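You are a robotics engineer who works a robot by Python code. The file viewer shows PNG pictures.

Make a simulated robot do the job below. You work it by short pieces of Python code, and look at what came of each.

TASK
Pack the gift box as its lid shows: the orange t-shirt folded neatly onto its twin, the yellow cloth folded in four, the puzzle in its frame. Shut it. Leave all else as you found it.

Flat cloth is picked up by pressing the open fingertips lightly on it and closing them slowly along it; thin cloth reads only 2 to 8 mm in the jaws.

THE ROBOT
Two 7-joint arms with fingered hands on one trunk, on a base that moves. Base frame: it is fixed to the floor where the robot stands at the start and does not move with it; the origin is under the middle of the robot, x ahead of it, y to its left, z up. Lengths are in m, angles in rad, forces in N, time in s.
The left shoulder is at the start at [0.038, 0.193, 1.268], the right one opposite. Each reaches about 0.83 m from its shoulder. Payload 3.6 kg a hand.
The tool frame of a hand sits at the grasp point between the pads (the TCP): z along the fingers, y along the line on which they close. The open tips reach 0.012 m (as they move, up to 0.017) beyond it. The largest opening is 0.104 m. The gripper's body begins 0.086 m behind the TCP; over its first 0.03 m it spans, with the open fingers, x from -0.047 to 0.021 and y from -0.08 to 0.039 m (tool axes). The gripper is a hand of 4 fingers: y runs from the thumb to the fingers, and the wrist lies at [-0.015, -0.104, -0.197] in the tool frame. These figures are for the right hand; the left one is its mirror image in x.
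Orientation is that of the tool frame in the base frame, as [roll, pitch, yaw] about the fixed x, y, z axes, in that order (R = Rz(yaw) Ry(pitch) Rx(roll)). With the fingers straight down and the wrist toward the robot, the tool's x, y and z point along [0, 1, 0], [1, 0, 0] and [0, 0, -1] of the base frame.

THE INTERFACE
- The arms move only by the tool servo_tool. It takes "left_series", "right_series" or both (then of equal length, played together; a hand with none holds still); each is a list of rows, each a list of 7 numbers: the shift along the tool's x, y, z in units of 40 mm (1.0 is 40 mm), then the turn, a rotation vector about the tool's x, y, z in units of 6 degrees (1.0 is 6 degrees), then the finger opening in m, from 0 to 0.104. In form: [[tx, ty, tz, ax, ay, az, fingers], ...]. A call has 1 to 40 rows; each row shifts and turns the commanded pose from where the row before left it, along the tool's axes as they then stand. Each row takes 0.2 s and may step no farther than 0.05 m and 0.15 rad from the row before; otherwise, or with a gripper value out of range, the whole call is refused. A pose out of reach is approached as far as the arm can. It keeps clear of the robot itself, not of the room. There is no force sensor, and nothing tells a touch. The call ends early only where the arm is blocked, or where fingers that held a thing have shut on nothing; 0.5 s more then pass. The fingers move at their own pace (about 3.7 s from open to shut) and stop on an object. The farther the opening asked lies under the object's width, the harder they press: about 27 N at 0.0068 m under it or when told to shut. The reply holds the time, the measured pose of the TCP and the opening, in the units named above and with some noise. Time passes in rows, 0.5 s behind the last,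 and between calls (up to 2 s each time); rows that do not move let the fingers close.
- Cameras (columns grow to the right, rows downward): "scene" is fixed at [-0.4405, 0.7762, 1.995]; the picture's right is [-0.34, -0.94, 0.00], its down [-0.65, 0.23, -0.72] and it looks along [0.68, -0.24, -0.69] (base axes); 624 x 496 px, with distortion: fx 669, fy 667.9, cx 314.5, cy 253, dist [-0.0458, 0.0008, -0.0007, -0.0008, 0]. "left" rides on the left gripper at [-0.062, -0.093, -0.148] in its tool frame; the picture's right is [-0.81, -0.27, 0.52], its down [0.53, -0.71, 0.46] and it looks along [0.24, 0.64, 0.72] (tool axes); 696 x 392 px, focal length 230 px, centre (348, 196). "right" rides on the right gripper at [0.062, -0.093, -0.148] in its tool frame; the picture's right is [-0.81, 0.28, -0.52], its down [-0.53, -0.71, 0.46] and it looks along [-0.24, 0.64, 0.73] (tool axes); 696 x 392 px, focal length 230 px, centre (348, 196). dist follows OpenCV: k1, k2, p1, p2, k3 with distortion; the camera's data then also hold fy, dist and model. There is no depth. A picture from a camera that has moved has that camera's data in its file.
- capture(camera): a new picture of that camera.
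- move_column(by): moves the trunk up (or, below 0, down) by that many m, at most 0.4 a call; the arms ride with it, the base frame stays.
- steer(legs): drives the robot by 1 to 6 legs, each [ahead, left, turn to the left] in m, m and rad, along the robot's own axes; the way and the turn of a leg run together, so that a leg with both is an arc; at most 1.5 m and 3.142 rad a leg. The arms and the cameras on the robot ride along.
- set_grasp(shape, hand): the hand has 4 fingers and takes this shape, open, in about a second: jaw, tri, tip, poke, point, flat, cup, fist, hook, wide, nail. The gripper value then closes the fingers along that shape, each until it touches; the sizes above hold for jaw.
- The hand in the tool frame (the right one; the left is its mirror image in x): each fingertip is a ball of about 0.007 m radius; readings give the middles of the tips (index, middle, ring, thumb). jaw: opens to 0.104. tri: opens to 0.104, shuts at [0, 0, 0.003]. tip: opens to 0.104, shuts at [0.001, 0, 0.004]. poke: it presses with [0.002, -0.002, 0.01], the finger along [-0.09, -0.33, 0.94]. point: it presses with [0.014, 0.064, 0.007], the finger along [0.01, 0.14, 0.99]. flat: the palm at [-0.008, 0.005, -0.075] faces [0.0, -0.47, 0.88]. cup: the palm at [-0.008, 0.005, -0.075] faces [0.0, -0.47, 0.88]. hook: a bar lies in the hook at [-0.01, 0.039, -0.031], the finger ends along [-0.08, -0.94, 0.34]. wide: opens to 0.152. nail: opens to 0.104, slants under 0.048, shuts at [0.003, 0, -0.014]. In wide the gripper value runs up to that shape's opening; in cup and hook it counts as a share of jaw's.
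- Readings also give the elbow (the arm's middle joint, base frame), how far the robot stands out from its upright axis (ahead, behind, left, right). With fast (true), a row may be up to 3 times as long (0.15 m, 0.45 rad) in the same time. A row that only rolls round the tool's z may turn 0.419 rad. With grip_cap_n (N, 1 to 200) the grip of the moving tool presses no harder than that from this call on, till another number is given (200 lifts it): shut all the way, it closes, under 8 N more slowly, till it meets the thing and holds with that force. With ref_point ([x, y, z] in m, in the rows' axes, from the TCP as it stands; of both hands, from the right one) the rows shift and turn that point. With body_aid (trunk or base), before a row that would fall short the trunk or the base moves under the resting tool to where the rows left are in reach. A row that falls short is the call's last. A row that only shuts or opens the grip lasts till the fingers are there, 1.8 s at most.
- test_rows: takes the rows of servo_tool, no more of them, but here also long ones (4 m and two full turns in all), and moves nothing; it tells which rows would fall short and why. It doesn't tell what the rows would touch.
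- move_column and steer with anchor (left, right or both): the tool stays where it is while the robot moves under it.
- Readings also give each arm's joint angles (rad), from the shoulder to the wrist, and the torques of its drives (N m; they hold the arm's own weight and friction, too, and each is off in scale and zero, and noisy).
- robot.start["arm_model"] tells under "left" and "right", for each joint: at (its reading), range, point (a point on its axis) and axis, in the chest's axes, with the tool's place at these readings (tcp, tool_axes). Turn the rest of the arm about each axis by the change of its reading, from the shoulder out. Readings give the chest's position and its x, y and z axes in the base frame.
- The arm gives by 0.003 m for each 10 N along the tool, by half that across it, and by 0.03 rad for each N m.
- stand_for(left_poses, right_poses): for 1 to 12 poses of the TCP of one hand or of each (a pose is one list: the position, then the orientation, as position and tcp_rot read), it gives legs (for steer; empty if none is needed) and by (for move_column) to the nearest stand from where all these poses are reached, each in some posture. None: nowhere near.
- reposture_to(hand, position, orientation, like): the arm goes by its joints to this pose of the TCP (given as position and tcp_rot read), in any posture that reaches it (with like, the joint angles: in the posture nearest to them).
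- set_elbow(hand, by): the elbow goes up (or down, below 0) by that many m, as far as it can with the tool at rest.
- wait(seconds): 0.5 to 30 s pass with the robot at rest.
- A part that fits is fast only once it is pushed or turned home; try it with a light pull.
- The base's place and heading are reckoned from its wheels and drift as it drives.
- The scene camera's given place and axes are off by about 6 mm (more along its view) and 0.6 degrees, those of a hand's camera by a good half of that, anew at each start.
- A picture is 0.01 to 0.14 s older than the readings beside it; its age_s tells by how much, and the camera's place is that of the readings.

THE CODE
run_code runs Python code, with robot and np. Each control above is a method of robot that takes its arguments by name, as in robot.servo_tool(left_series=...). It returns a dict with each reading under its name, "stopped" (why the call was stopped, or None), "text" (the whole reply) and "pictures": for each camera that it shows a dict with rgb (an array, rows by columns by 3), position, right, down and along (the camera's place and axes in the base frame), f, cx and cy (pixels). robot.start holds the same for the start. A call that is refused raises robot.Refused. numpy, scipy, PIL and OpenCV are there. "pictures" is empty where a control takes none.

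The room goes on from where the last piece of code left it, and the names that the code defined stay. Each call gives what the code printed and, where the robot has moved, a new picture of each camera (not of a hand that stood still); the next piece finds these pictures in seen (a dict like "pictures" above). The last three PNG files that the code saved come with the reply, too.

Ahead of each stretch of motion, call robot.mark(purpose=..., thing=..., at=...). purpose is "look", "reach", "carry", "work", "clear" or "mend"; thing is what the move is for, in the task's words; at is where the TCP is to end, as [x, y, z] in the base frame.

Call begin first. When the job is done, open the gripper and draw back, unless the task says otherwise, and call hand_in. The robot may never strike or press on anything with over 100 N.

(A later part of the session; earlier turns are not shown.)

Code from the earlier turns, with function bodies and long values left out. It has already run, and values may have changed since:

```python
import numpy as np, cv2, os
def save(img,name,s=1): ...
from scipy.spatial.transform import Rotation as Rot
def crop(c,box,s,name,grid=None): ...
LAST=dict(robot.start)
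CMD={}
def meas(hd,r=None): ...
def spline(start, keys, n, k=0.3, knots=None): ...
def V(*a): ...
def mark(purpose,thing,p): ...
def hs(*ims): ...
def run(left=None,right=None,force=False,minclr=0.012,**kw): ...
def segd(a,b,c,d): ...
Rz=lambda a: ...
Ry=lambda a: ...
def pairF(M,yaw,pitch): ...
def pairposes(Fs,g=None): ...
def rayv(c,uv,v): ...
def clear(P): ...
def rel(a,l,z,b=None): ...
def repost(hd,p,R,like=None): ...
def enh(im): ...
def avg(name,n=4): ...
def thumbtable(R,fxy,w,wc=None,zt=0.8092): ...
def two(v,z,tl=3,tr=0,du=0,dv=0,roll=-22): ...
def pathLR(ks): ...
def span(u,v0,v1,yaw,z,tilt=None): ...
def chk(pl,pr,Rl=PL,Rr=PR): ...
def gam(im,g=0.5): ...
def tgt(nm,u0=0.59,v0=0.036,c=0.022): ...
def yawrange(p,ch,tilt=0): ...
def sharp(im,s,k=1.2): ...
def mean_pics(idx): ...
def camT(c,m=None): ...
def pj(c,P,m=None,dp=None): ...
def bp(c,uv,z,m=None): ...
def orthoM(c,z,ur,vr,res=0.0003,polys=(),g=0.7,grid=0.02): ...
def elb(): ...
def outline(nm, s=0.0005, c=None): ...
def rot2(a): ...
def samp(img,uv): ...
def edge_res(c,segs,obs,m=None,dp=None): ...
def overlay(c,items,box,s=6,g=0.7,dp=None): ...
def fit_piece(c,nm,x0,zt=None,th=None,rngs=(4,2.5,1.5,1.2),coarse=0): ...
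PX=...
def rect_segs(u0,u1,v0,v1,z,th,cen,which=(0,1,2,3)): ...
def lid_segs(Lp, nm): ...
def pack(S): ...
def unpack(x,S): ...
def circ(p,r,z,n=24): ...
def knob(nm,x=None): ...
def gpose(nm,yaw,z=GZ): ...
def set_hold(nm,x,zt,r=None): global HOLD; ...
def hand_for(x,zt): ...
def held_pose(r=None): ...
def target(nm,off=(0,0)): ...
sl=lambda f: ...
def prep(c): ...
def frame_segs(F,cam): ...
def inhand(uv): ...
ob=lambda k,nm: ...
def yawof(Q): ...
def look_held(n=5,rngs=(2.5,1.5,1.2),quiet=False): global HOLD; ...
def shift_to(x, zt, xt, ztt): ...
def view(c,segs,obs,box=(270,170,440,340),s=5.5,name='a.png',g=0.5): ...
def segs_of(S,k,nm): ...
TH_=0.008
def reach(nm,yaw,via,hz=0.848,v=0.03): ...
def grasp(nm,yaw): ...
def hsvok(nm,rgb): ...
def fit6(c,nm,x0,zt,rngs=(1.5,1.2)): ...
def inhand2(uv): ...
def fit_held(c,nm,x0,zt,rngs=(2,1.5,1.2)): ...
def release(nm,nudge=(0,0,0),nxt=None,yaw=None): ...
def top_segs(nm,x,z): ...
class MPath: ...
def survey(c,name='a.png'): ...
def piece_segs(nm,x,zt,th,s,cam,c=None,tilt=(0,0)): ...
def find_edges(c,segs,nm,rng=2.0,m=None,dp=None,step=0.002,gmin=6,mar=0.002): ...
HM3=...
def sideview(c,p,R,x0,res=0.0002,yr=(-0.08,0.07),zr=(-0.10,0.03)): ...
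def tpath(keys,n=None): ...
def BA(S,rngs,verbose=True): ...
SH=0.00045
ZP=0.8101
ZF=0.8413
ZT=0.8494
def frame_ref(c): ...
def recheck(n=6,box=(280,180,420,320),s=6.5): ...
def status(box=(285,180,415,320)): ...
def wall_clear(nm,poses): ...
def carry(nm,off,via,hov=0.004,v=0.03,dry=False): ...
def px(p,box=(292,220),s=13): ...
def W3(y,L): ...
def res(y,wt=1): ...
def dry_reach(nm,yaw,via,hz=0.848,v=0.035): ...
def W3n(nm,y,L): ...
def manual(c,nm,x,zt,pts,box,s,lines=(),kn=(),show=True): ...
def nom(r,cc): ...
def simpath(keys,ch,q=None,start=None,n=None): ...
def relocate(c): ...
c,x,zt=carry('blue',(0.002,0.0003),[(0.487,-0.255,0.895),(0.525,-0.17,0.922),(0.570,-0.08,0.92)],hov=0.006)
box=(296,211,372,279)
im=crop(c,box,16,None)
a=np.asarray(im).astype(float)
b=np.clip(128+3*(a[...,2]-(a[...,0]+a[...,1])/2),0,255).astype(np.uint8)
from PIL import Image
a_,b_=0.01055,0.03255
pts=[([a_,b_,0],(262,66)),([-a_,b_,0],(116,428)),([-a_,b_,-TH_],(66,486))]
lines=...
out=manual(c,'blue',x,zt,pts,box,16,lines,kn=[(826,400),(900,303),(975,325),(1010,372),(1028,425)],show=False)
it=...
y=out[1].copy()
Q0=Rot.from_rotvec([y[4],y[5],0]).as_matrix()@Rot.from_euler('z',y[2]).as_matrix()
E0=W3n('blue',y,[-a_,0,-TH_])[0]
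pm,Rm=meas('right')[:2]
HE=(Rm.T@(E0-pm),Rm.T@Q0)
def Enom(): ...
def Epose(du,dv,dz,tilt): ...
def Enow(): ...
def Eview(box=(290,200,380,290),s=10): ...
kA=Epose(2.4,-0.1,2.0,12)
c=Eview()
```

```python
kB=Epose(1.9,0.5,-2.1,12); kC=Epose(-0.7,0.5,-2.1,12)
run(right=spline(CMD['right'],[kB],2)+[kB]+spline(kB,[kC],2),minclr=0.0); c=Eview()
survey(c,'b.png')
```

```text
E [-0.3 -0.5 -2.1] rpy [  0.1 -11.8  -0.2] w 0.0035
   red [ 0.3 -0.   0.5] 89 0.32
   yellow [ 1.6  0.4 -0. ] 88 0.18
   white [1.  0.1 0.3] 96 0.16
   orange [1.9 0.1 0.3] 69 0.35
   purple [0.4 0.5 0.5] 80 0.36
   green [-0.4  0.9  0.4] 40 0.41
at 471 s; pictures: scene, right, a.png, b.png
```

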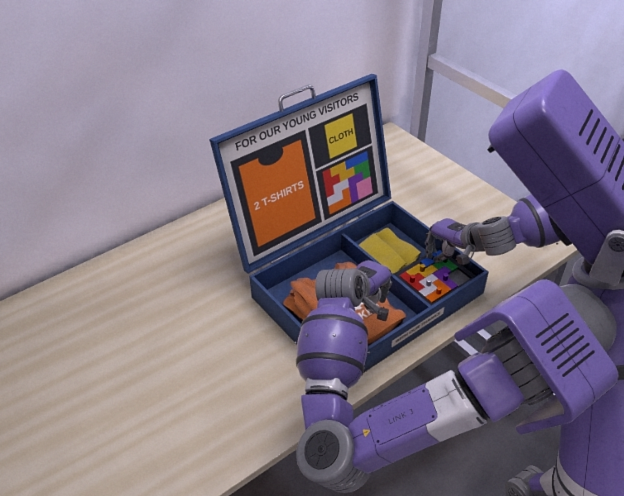

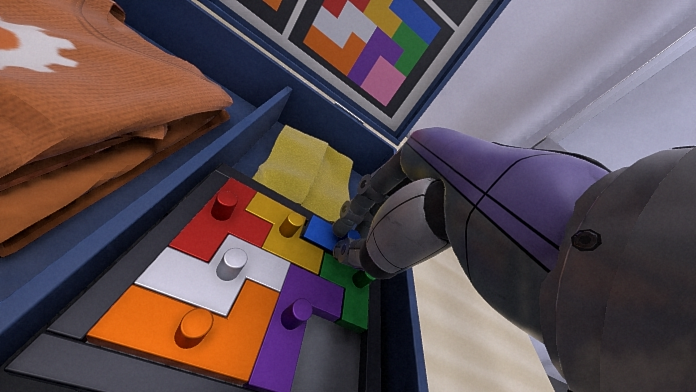

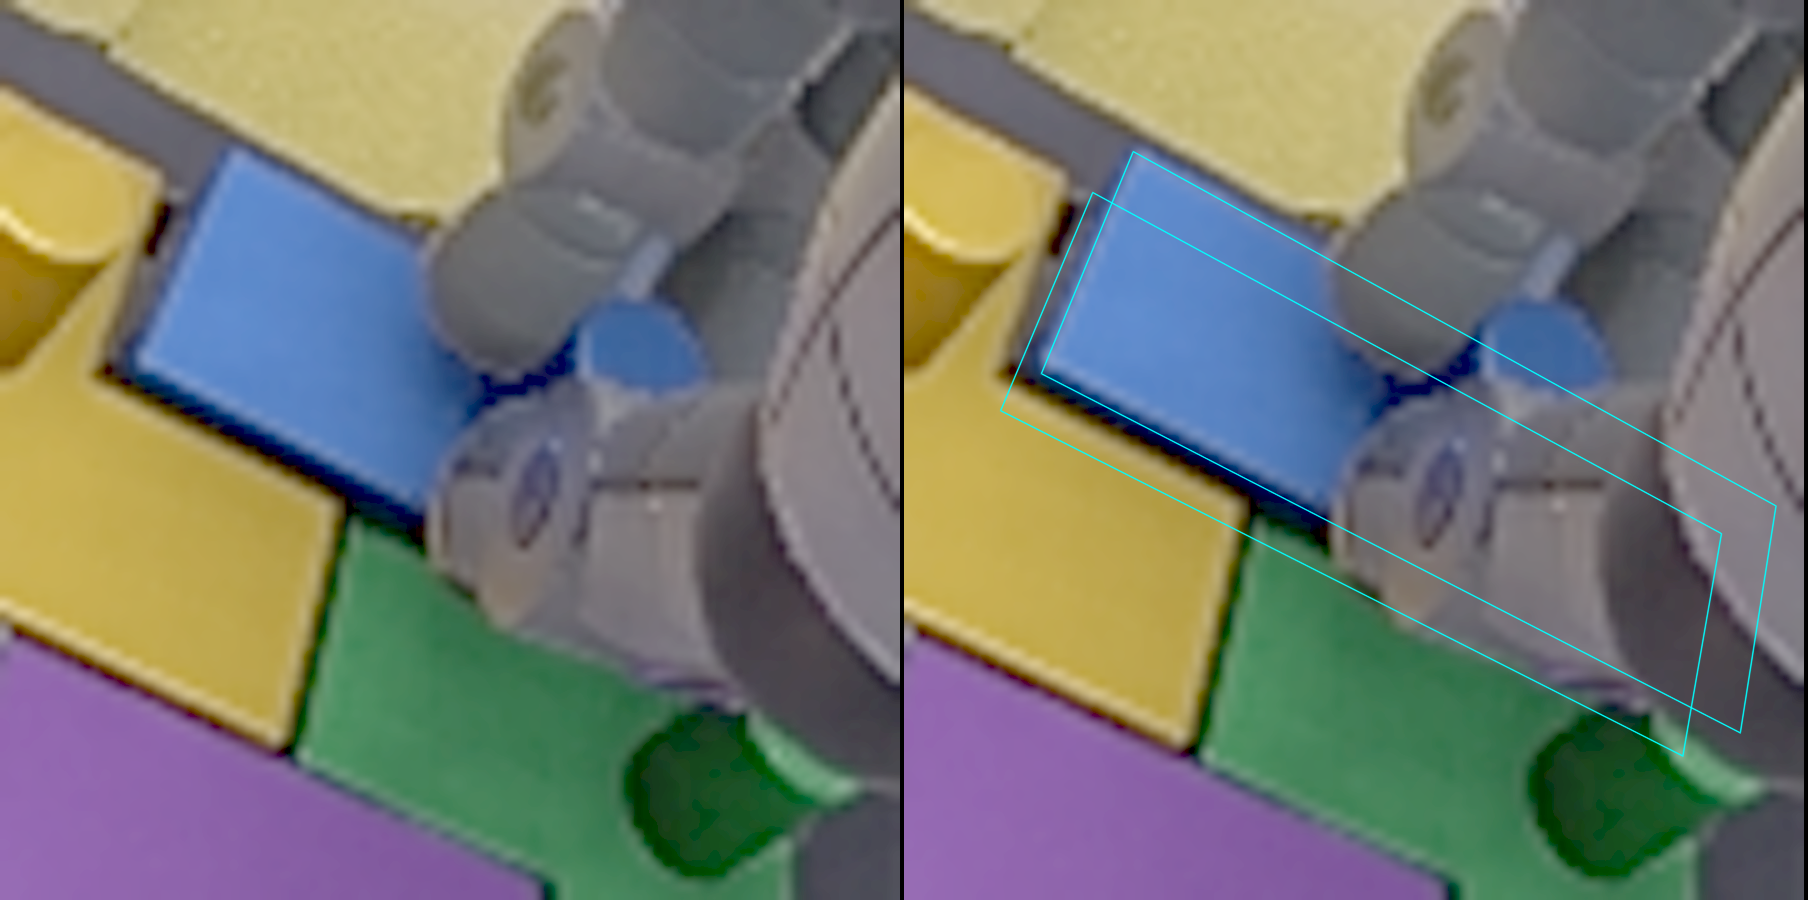

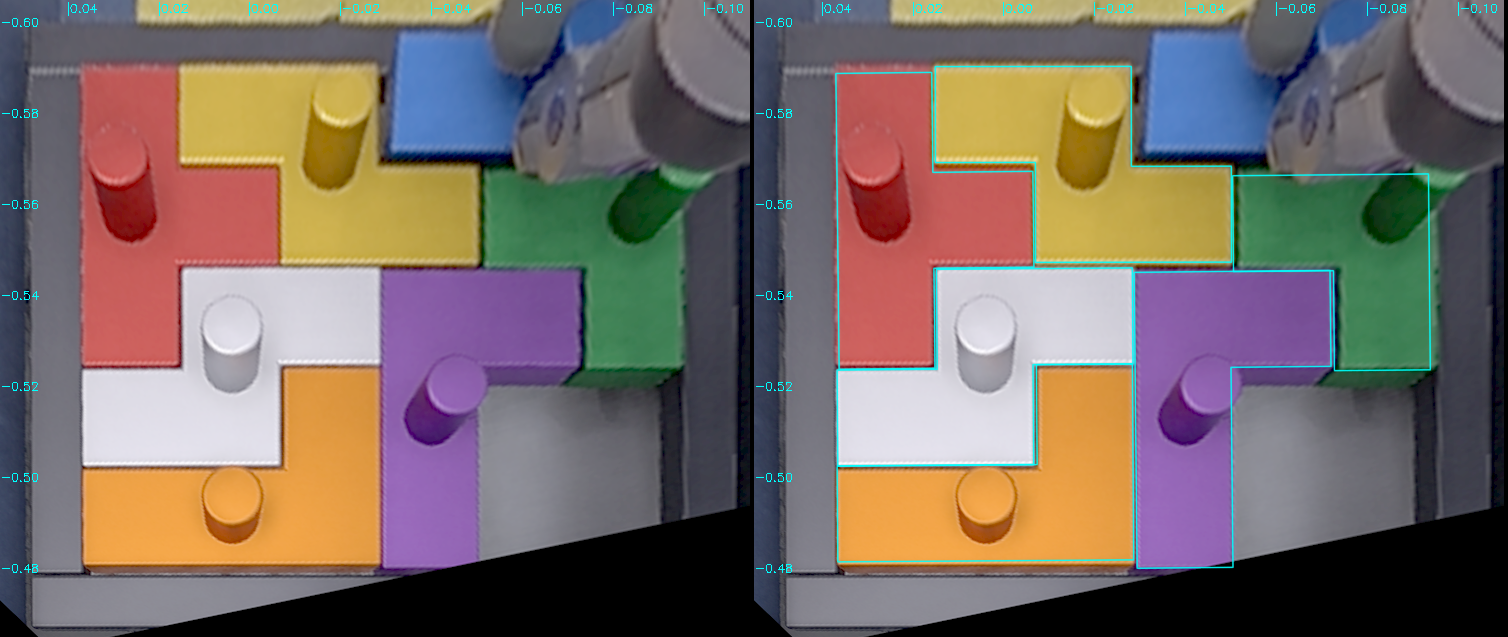

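```python
E,Q=Enow(); c=avg('right',10); box=(296,211,372,279)
save(gam(crop(c,box,16,None),0.45),'a.png'); print(camT(c)[0])
```

```text
E [-0.3 -0.5 -2.1] rpy [  0.1 -11.8  -0.2] w 0.0035
[0.4549 0.0048 0.9863]
at 471 s; pictures: a.png
```

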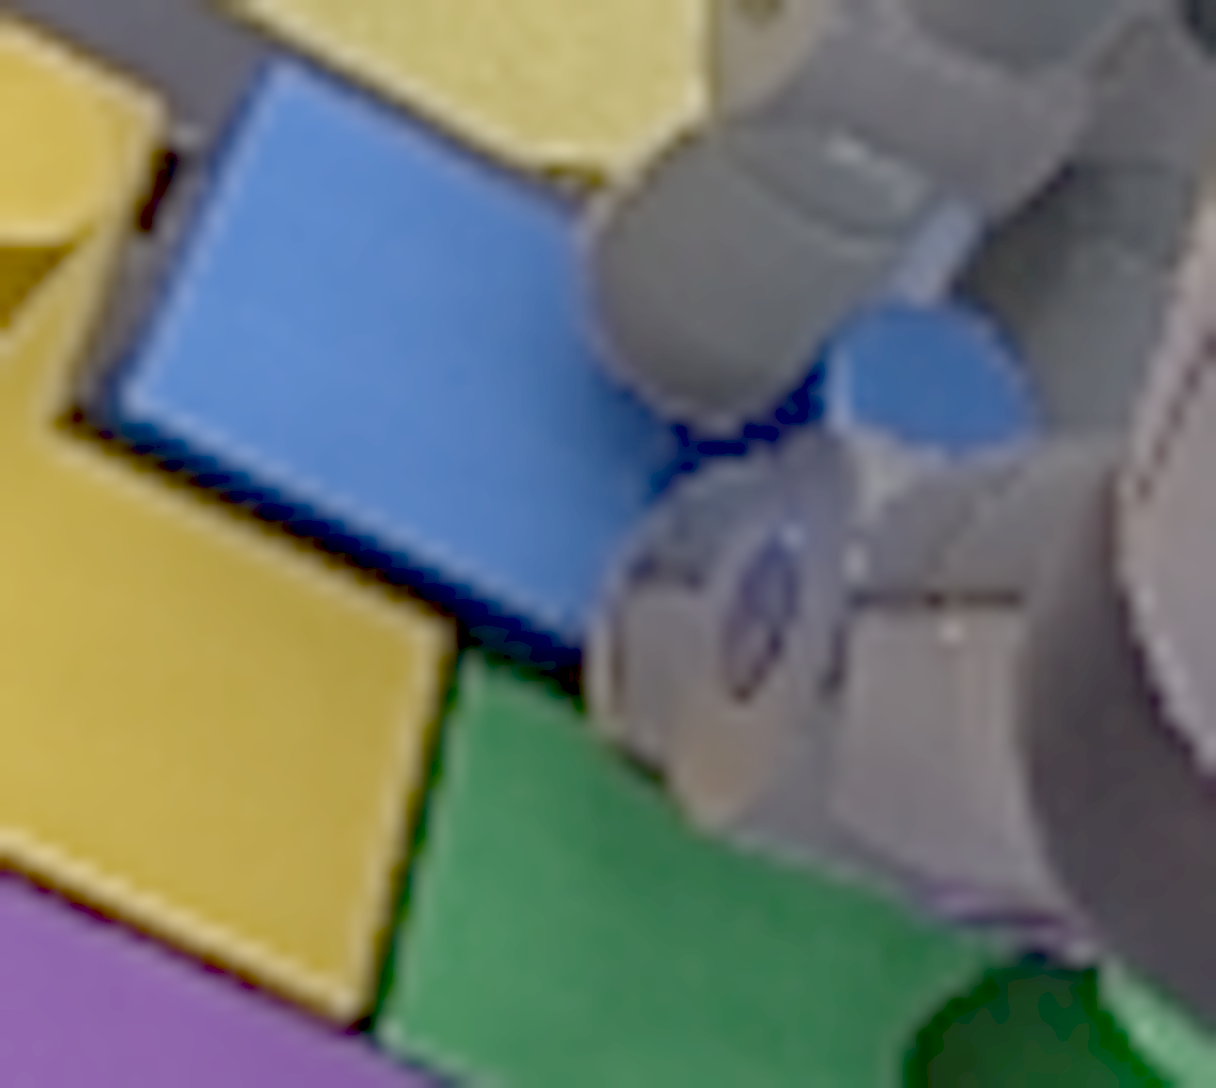

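```python
def Epose(du,dv,dz,tilt,yaw=0):
    Q=Rot.from_euler('z',target('blue')[2]+np.radians(yaw)).as_matrix()@Rot.from_euler('y',-tilt,degrees=True).as_matrix(); R=Q@HE[1].T
    return (Enom()+V(du,dv,dz)/1000-R@HE[0],R,0)
ks=[Epose(-1.0,0.55,-2.1,11,0.6),Epose(-1.1,0.6,-2.2,8.5,0.8),Epose(-1.2,0.6,-2.5,5.5,0.8),Epose(-1.2,0.6,-3.0,2.5,0.8),Epose(-1.2,0.6,-3.6,0.3,0.8),Epose(-1.2,0.6,-4.0,-1,0.8)]
run(right=ks,minclr=0.0); c=Eview(); survey(c,'b.png')
```

```text
E [-1.  -0.  -3.9] rpy [0.1 1.2 0.6] w 0.0035
   red [0.3 0.  0.4] 89 0.31
   yellow [ 1.3  0.4 -0.5] 88 0.15
   white [1.1 0.2 0.2] 96 0.17
   orange [1.8 0.3 0.9] 80 0.38
   purple [0.4 0.8 0.2] 85 0.47
   green [-0.2  0.7  1.5] 45 0.56
at 472 s; pictures: scene, right, a.png, b.png
```

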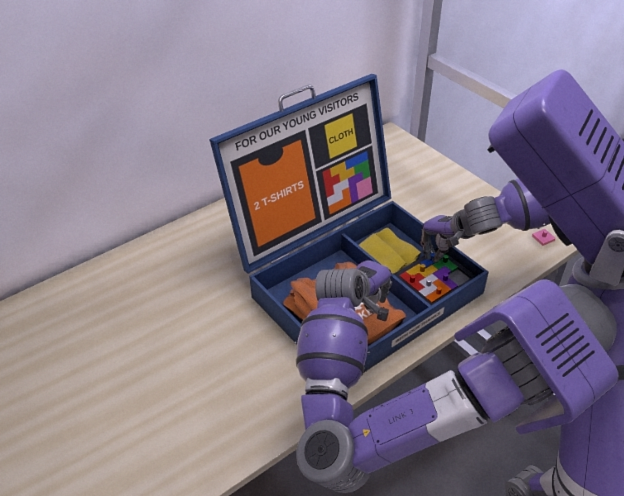

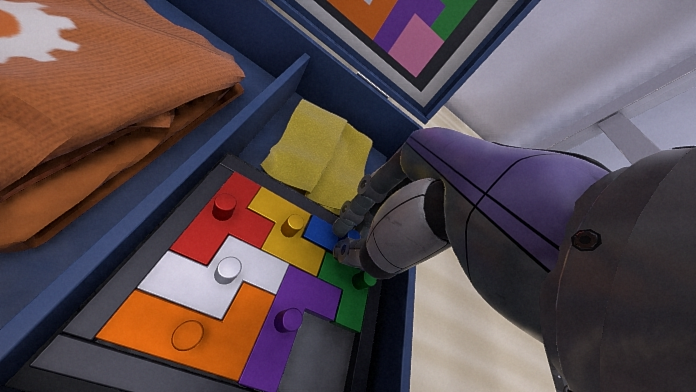

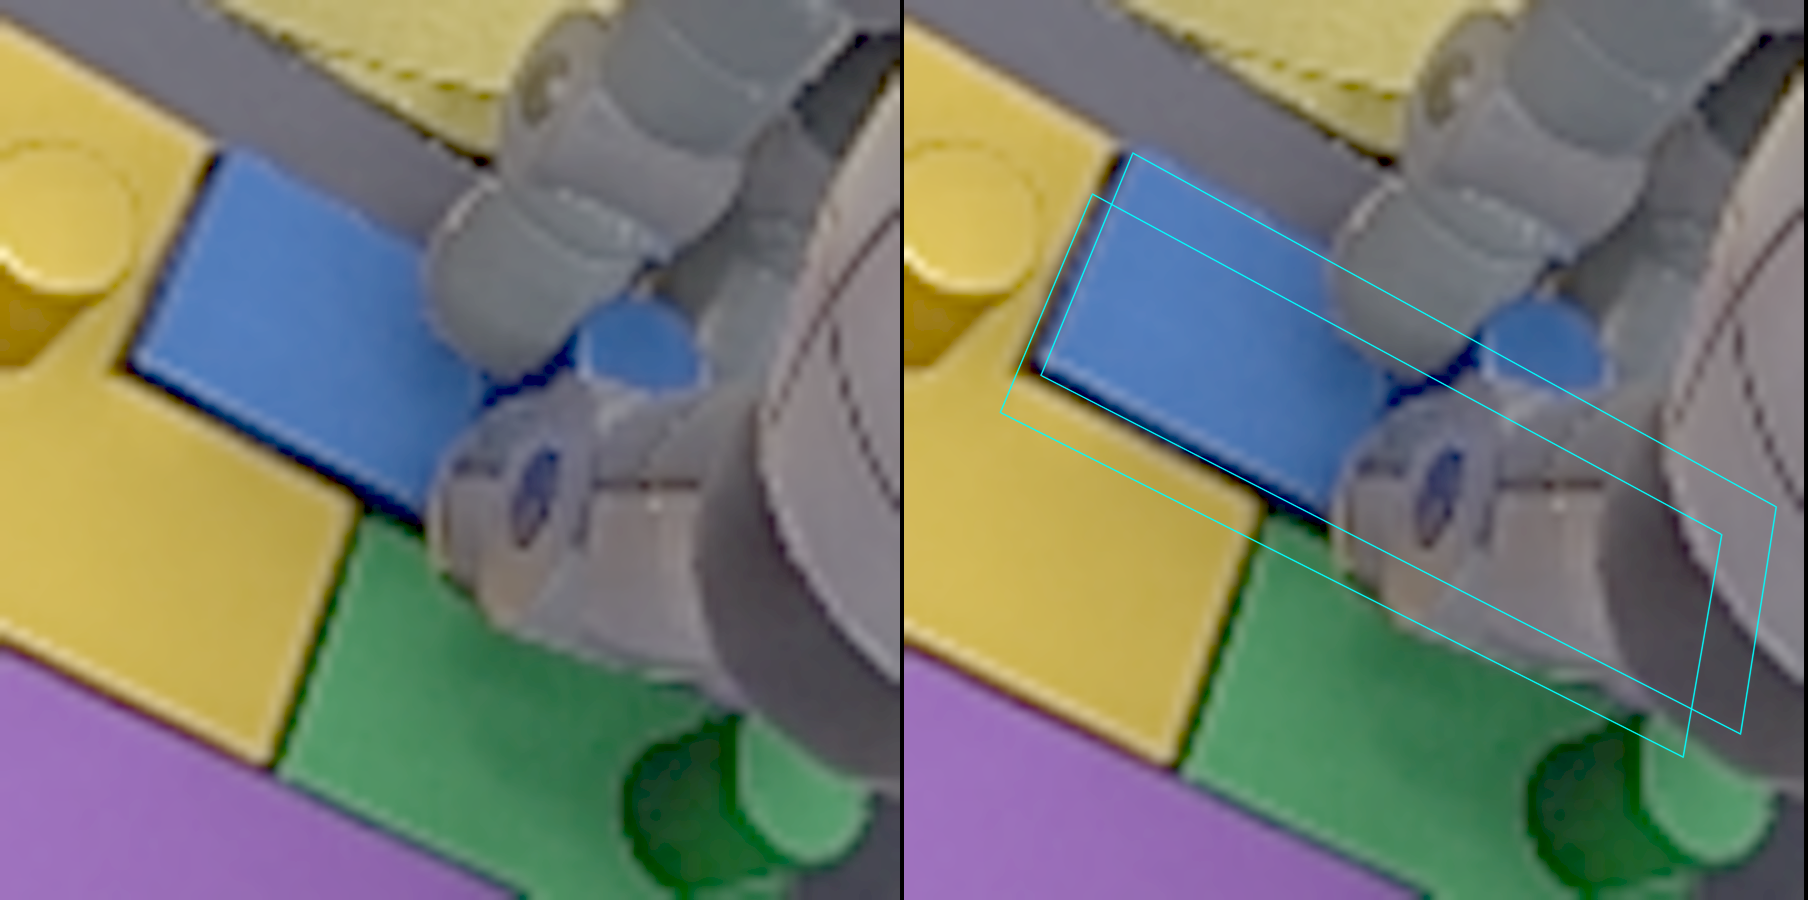

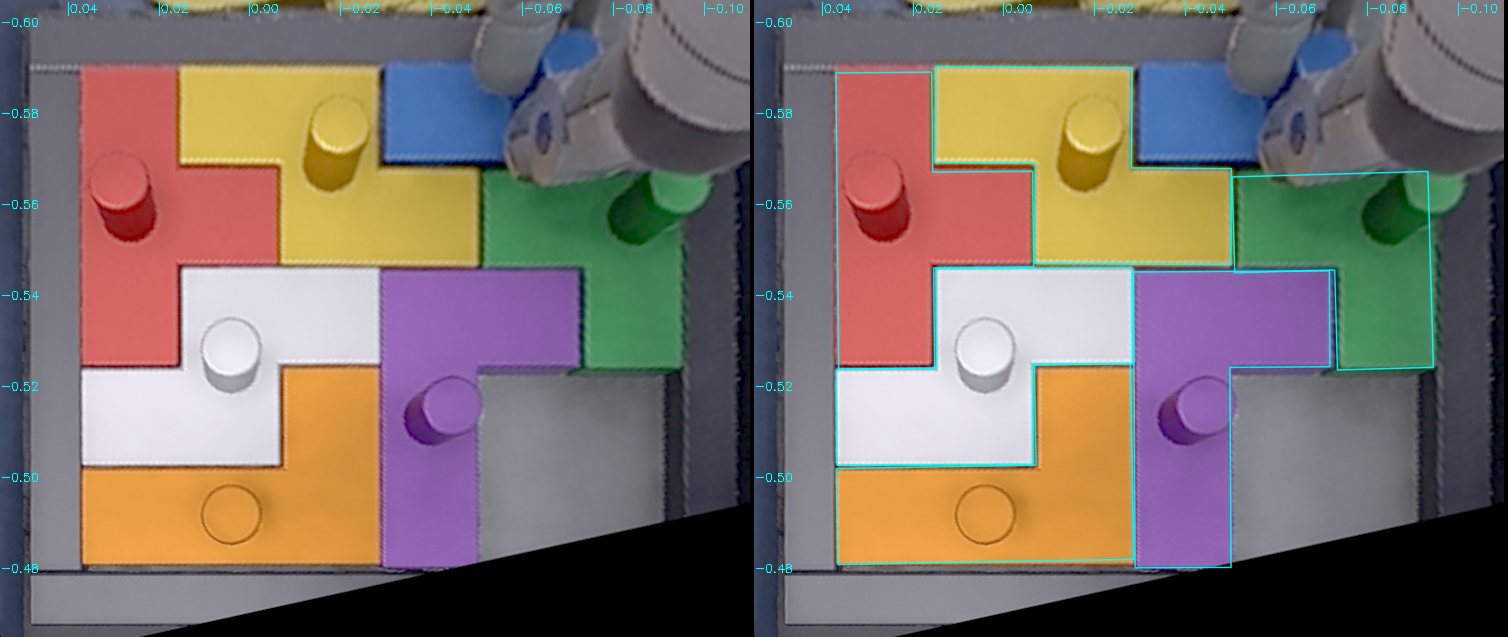

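```python
k=Epose(-0.9,0.6,-6.6,-1,0.8); run(right=spline(CMD['right'],[k],2),minclr=0.0); Enow()
c,_=release('blue',(0,0,0),(0.552,-0.10,0.918),-6)
```

```text
E [-0.8  0.  -6.3] rpy [0.1 1.2 0.6] w 0.0035
   red [0.2 0.1 0.2] 79 0.29
   yellow [ 1.1  0.7 -0.6] 98 0.35
   white [1.1 0.4 0.2] 96 0.1
   orange [1.6 0.5 0.3] 100 0.36
   purple [ 0.6  1.2 -0.4] 93 0.4
   green [-0.1  0.5  0.9] 66 0.4
   blue [1.  1.2 0.9] 72 0.42
at 476 s; pictures: scene, right, a.png
```

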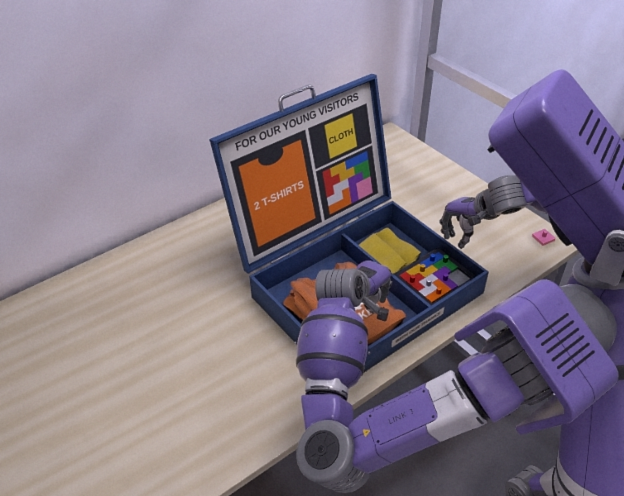

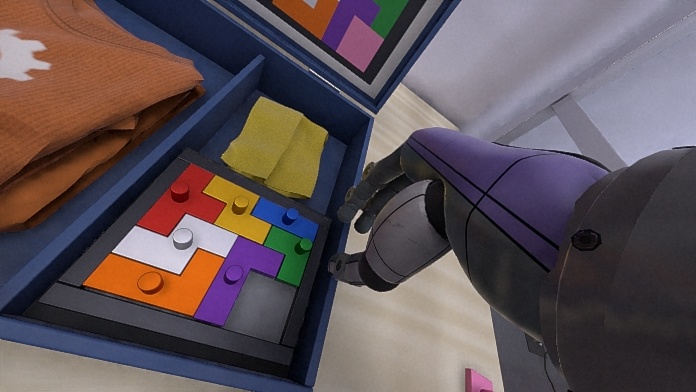

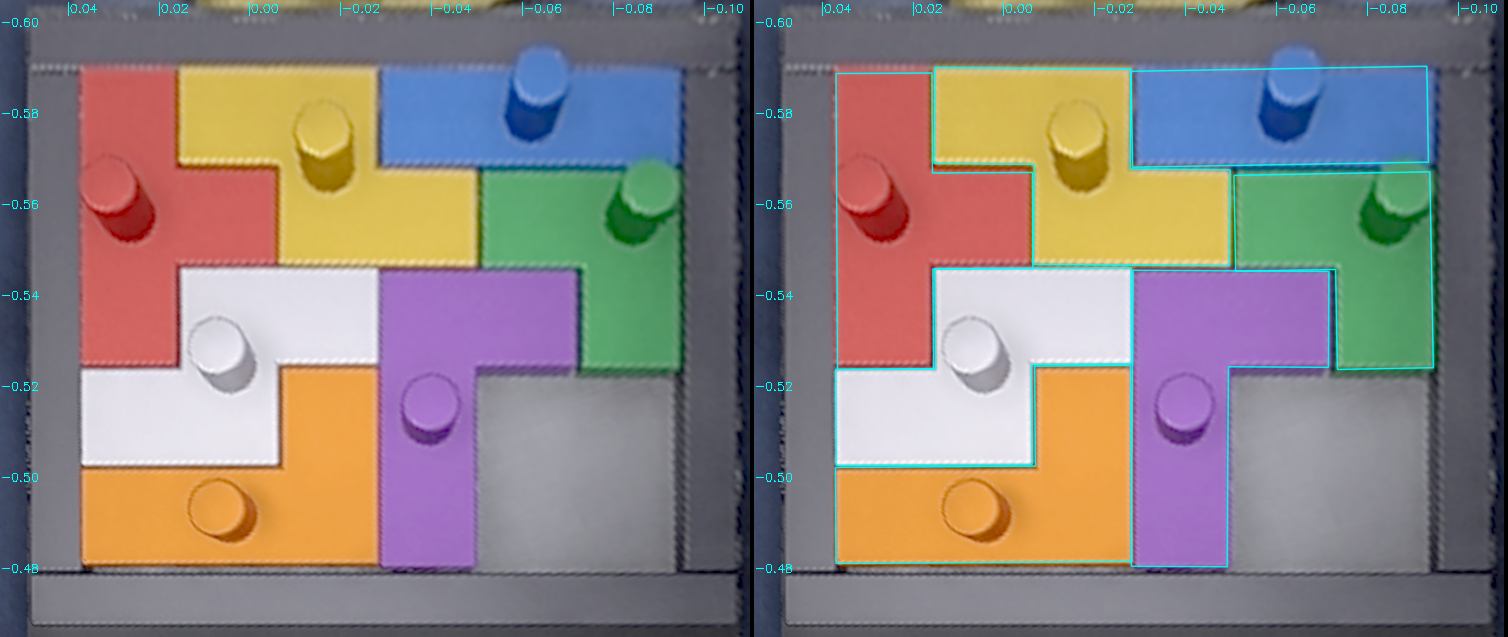

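```python
P=dry_reach('pink',-15,[(0.525,-0.21,0.917),(0.497,-0.35,0.888)])
```

```text
right [ 0.55  -0.108  0.918] q [ 1.66  1.01 -1.57  2.04  0.67 -1.19  1.33] e 0.0000 elb [ 0.279 -0.342  1.169] clr 0.125 0
right [ 0.54  -0.146  0.918] q [ 1.65  1.12 -1.58  2.06  0.68 -1.13  1.29] e 0.0000 elb [ 0.25  -0.362  1.177] clr 0.105 0
right [ 0.526 -0.207  0.917] q [ 1.64  1.29 -1.58  2.06  0.71 -1.02  1.22] e 0.0000 elb [ 0.206 -0.384  1.19 ] clr 0.083 0
right [ 0.513 -0.27   0.911] q [ 1.62  1.42 -1.6   2.    0.76 -0.88  1.12] e 0.0000 elb [ 0.168 -0.397  1.201] clr 0.070 0
right [ 0.501 -0.33   0.895] q [ 1.59  1.5  -1.63  1.89  0.82 -0.73  1.01] e 0.0000 elb [ 0.143 -0.402  1.207] clr 0.065 0
right [ 0.492 -0.376  0.868] q [ 1.55  1.52 -1.67  1.76  0.86 -0.58  0.94] e 0.0000 elb [ 0.137 -0.403  1.206] clr 0.064 0
right [ 0.489 -0.393  0.848] q [ 1.52  1.5  -1.7   1.68  0.86 -0.49  0.93] e 0.0000 elb [ 0.141 -0.402  1.201] clr 0.065 0
right [ 0.489 -0.393  0.848] q [ 1.52  1.5  -1.7   1.68  0.86 -0.49  0.93] e 0.0000 elb [ 0.141 -0.402  1.201] clr 0.065 0
((np.float64(0.064), 0, array([ 0.492, -0.376,  0.868])), np.float64(0.0))
every row is in reach
at 476 s; pictures: scene
```

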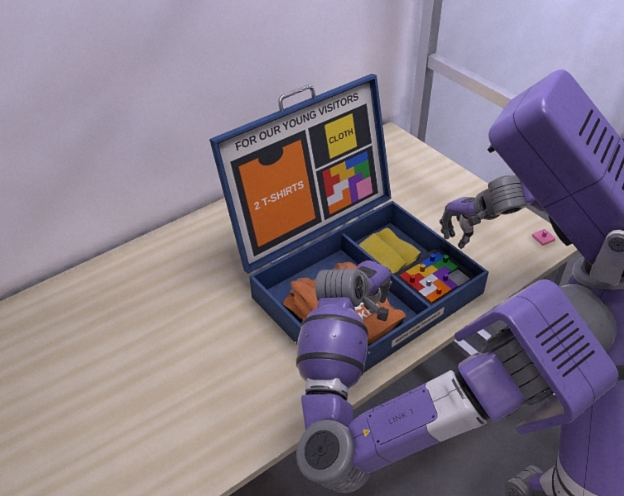

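```python
c=reach('pink',-15,[(0.525,-0.21,0.917),(0.497,-0.35,0.888)],v=0.035)
```

```text
arm ((np.float64(0.064), 0, array([ 0.492, -0.376,  0.868])), np.float64(0.0))
elbow [ 0.14  -0.402  1.2  ] out 0.59 q [ 1.47  1.5  -1.64  1.68  0.87 -0.5   0.92]
pink [ 0.4889 -0.3943] -9.9 60 0.24
at 479 s; pictures: scene, right, a.png
```

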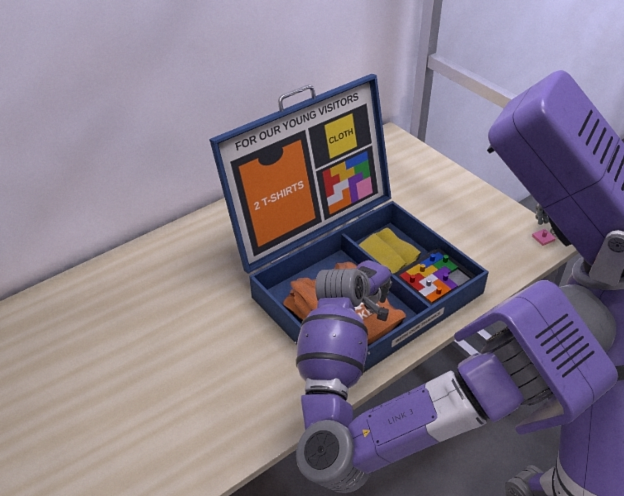

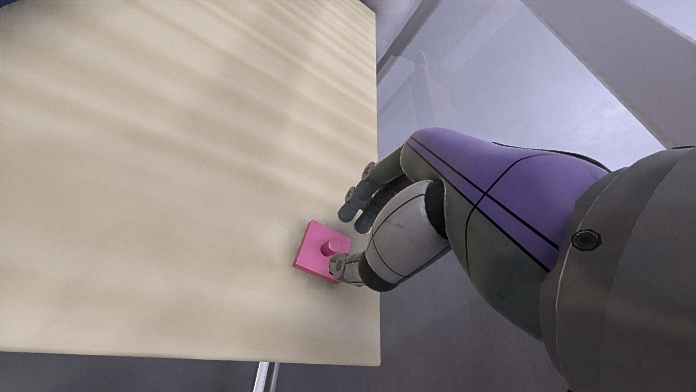

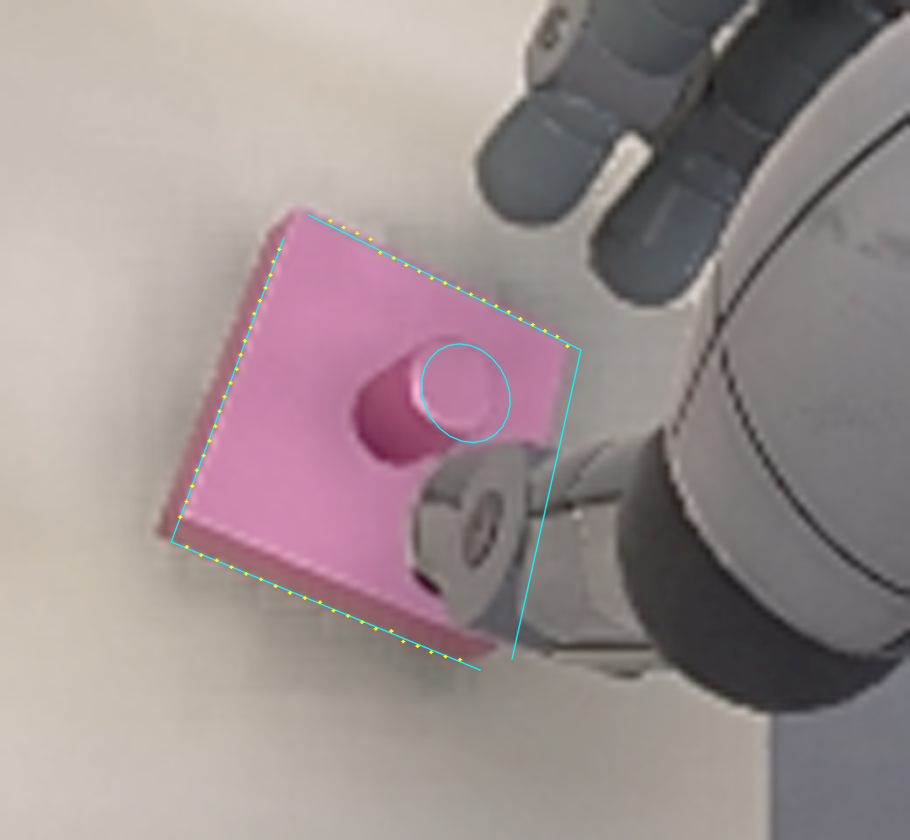

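```python
h=0.022-SH
pts=[([h,h,0],(298,204)),([-h,h,0],(182,512)),([h,-h,0],(568,343)),([-h,h,-TH_],(156,536)),([h,h,-TH_],(270,232))]
lines=[(([-h,h,0],[-h,-h,0]),[(300,562),(440,621)]),(([-h,h,-TH_],[-h,-h,-TH_]),[(300,594),(460,661)]),(([h,h,0],[h,-h,0]),[(450,285)])]
out=manual(c,'pink',PX['pink'],ZP,pts,(270,190,400,310),7,lines,kn=[(412,380),(452,338),(498,395),(462,433)])
PX['pink']=out[0][:3]; print(PX['pink'])
```

```text
100 [ -11.9 -319.7  -10.1] dz -0.0 tilt [0. 0.] 0.37 [-0.2  0.3 -0.1  0.6  0.4 -0.1  0.3 -0.5  0.4 -0.5 -0.6 -0.6  0.3  0.3  0.3  0.3  0.2  0.2  0.2]
1 [ -11.8 -319.7  -10.1] dz -0.0 tilt [0.8 0.8] 0.32 [-0.3  0.4  0.1  0.5 -0.   0.1  0.3 -0.5  0.2 -0.4 -0.5 -0.6  0.2  0.2  0.1  0.   0.3  0.1  0.4]
0.3 [ -11.8 -319.7  -10.1] dz -0.0 tilt [0.9 0.9] 0.32 [-0.3  0.4  0.1  0.5 -0.1  0.2  0.3 -0.5  0.2 -0.3 -0.5 -0.6  0.2  0.1  0.1  0.1  0.3  0.1  0.4]
[ 0.4896 -0.3926 -0.1748]
at 479 s; pictures: a.png
```

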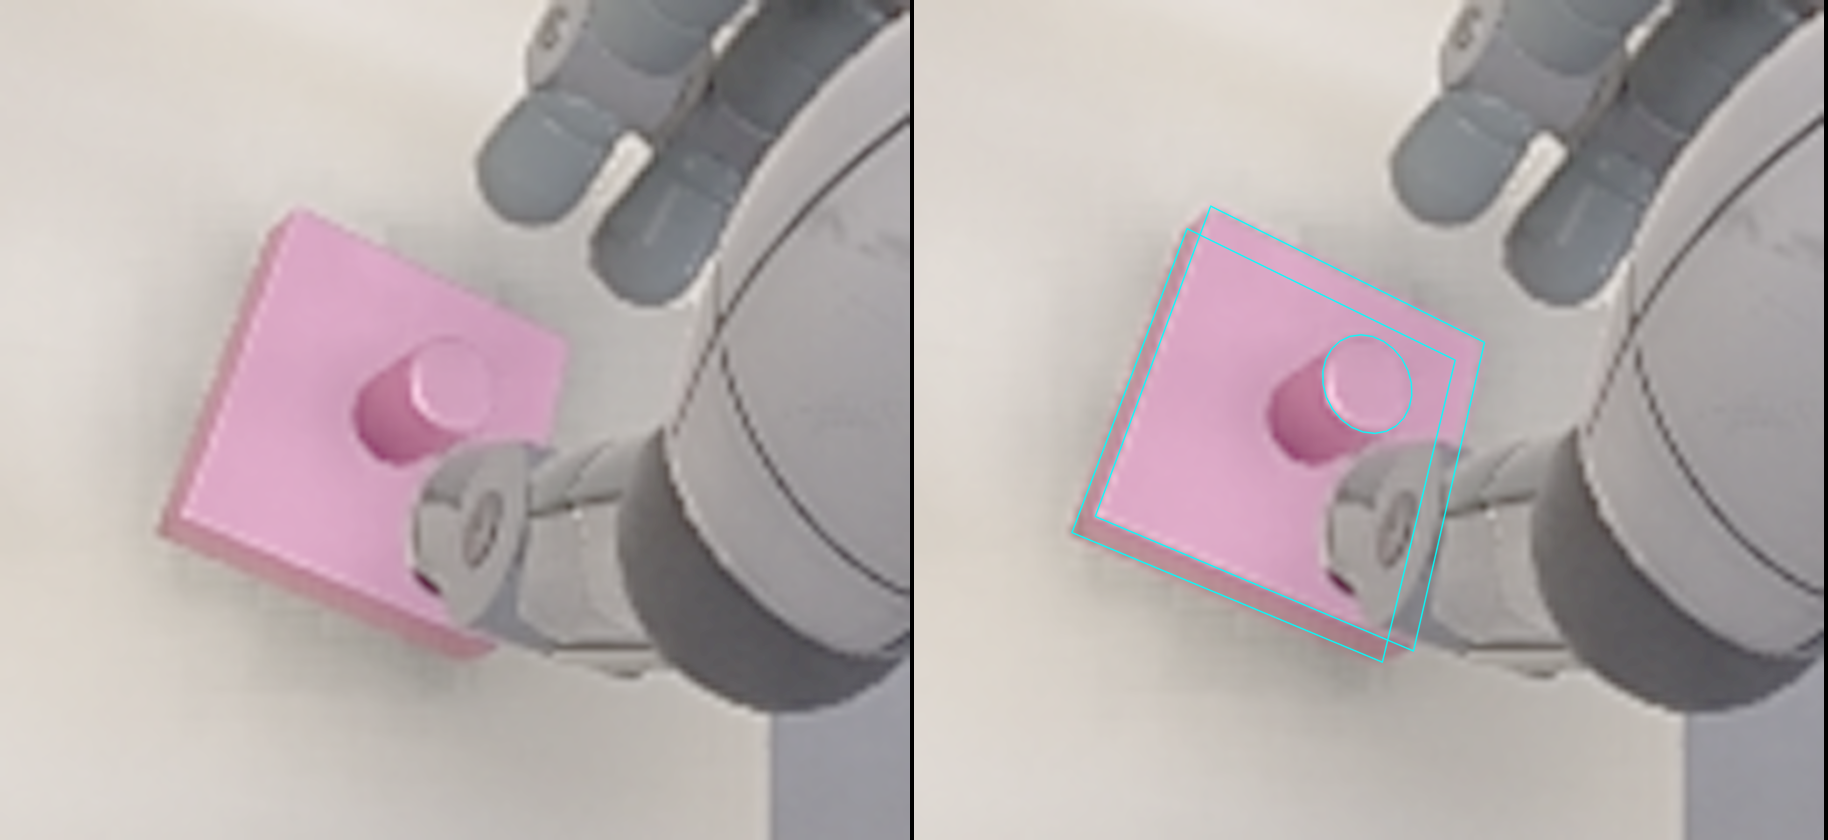

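```python
_fe3=find_edges; _ps3=piece_segs
def piece_segs(nm,x,zt,th,s,cam,c=None,tilt=(0,0)): return _ps3(nm,x,zt,0 if nm=='pink' else th,s+(0.0002 if nm=='pink' else 0),cam,c,tilt)
def find_edges(c,segs,nm,rng=2.0,m=None,dp=None,step=0.002,gmin=6,mar=0.002):
    if nm!='pink': return _fe3(c,segs,nm,rng,m,dp,step,gmin,mar)
    rgb=np.asarray(c['rgb'],np.float32); F=rgb[...,0]+rgb[...,2]-1.2*rgb[...,1]; img=np.dstack([F]*3); obs=[]; ts=np.arange(-rng-.5,rng+.51,0.25)
    for i,(A,Bq,n) in enumerate(segs):
        L=np.linalg.norm(Bq-A); f=np.arange(mar,L-mar,step)/L; P=A+f[:,None]*(Bq-A); uv=pj(c,P,m,dp); e=pj(c,[A,Bq],m,dp); t=(e[1]-e[0])/np.linalg.norm(e[1]-e[0]); nn=np.array([-t[1],t[0]])
        if (pj(c,P[0]+0.001*n,m,dp)[0]-uv[0])@nn<0: nn=-nn
        pr=samp(img,uv[:,None]+ts[None,:,None]*nn)[...,2]; g=(pr[:,:-2]-pr[:,2:])*2; k=g.argmax(1)
        for j in range(len(f)):
            kk=k[j]
            if kk in (0,g.shape[1]-1) or g[j,kk]<10 or not(3<uv[j,0]<692 and 3<uv[j,1]<388) or cv2.pointPolygonTest(HM3,(float(uv[j,0]),float(uv[j,1])),False)>0: continue
            a,b,d=g[j,kk-1:kk+2]; q=uv[j]+nn*(ts[kk+1]+0.25*0.5*(a-d)/(a-2*b+d)); obs.append((i,q[0],q[1],f[j]))
    return np.array(obs).reshape(-1,4)
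x,segs,obs,r=fit_piece(c,'pink',PX['pink'],rngs=(2.5,1.5,1.2)); print(((x-PX['pink'])*[1000,1000,57.3]).round(1),len(obs),r.std().round(2))
if np.abs(x-PX['pink'])[:2].max()<0.0007:
    c,rs,n=grasp('pink',-15); print(rs,n); elb()
    P=carry('pink',(0.0,0.0005),[(0.492,-0.33,0.89),(0.497,-0.19,0.922),(0.501,-0.09,0.918)],dry=True,hov=0.005)
```

```text
[-0.1  0.4  0.2] 53 0.27
gripped w 0.003 moved [ 0.9  0.5 -0.1] 45 0.2 [[0.0086, 0.0079, 0.0038], [-0.0084, 0.0058, 0.0046], [-0.0253, -0.0066, -0.0619], [-0.0002, -0.0108, 0.003]]
0.2021125287479766 45
elbow [ 0.151 -0.399  1.19 ] out 0.59 q [ 1.42  1.46 -1.65  1.63  0.79 -0.45  1.  ]
wall (np.float64(0.01104917105853605), array([ 0.501, -0.08 ,  0.909])) arm ((np.float64(0.063), 0, array([ 0.491, -0.355,  0.881])), np.float64(0.0)) pair 0.189 end [ 0.5008 -0.0729  0.8766] -5.0 19
every row is in reach
at 482 s; pictures: scene, right, b.png
```

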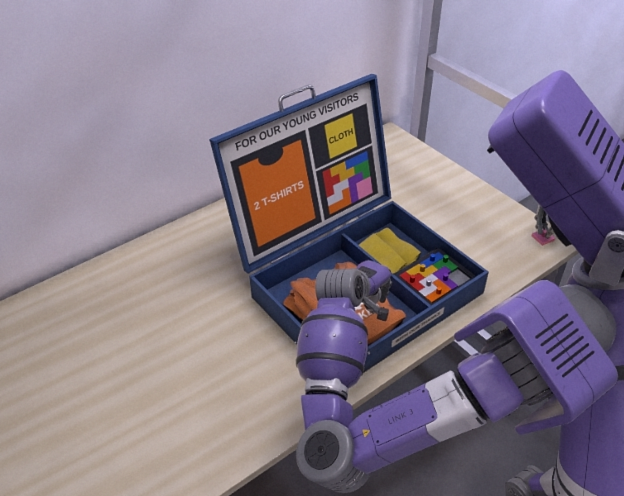

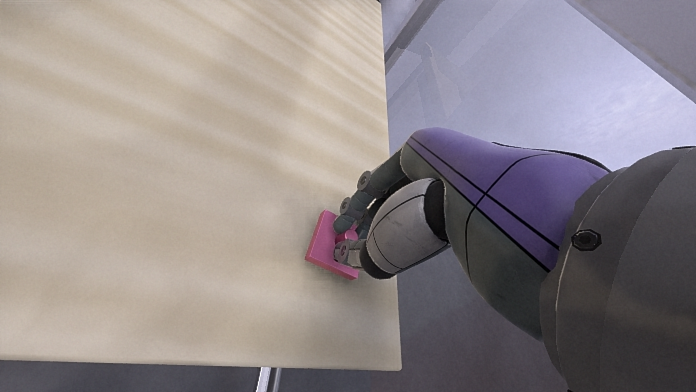

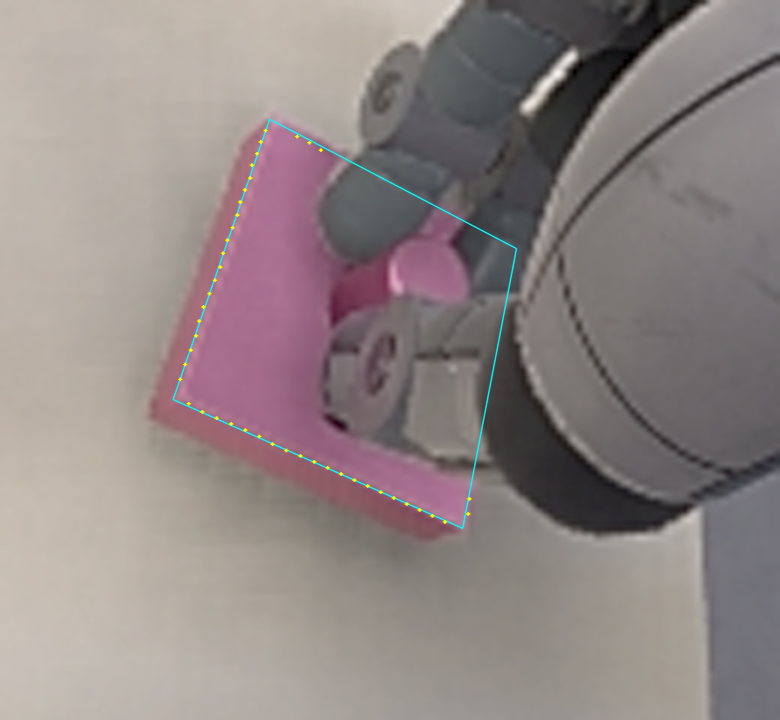

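```python
c,x,zt=carry('pink',(-0.0003,0.0005),[(0.492,-0.33,0.89),(0.497,-0.19,0.922),(0.501,-0.09,0.918)],hov=0.005)
c,x,zt,d=recheck(10,box=(285,195,385,300),s=9); survey(c,'b.png'); y6=fit6(c,'pink',x,zt)[0]; print((y6-np.r_[x,zt,0,0])*[1000,1000,57.3,1000,57.3,57.3])
```

```text
wall (np.float64(0.01104873722843418), array([ 0.501, -0.08 ,  0.909])) arm ((np.float64(0.063), 0, array([ 0.491, -0.355,  0.881])), np.float64(0.0)) pair 0.189 end [ 0.5005 -0.0729  0.8766] -5.0 19
elbow [ 0.279 -0.335  1.143] out 0.5 q [ 1.54  0.97 -1.63  2.16  0.48 -1.26  1.49]
w 0.002
pink off target mm [-0.4 -0.9] deg 0.4 bottom over floor 13.2 | vs hold [-0.4 -0.3] 0.4 n 46 rms 0.23
pink off target mm [-0.4 -0.9] deg 0.4 bottom over floor 13.2 | vs hold [-0.4 -0.3] 0.4 n 46 rms 0.23
frame seen off by [0.4 1.3 0. ] [0 1 8 1] 0.2
=> relative to frame [-0.8 -2.3  0.4] w 0.002
   red [0.9 0.  0.3] 91 0.32
   yellow [ 1.6  0.3 -0.5] 98 0.28
   white [1.5 0.2 0.1] 89 0.12
   orange [2.5 0.3 0.3] 64 0.31
   purple [ 1.7  0.9 -0.1] 71 0.31
   green [1.6 1.  0.7] 24 0.35
   blue [1.4 1.1 0.4] 42 0.34
[-0.978   0.7437  0.179   2.1006 -0.6189  0.8428]
at 486 s; pictures: scene, right, a.png, b.png
```

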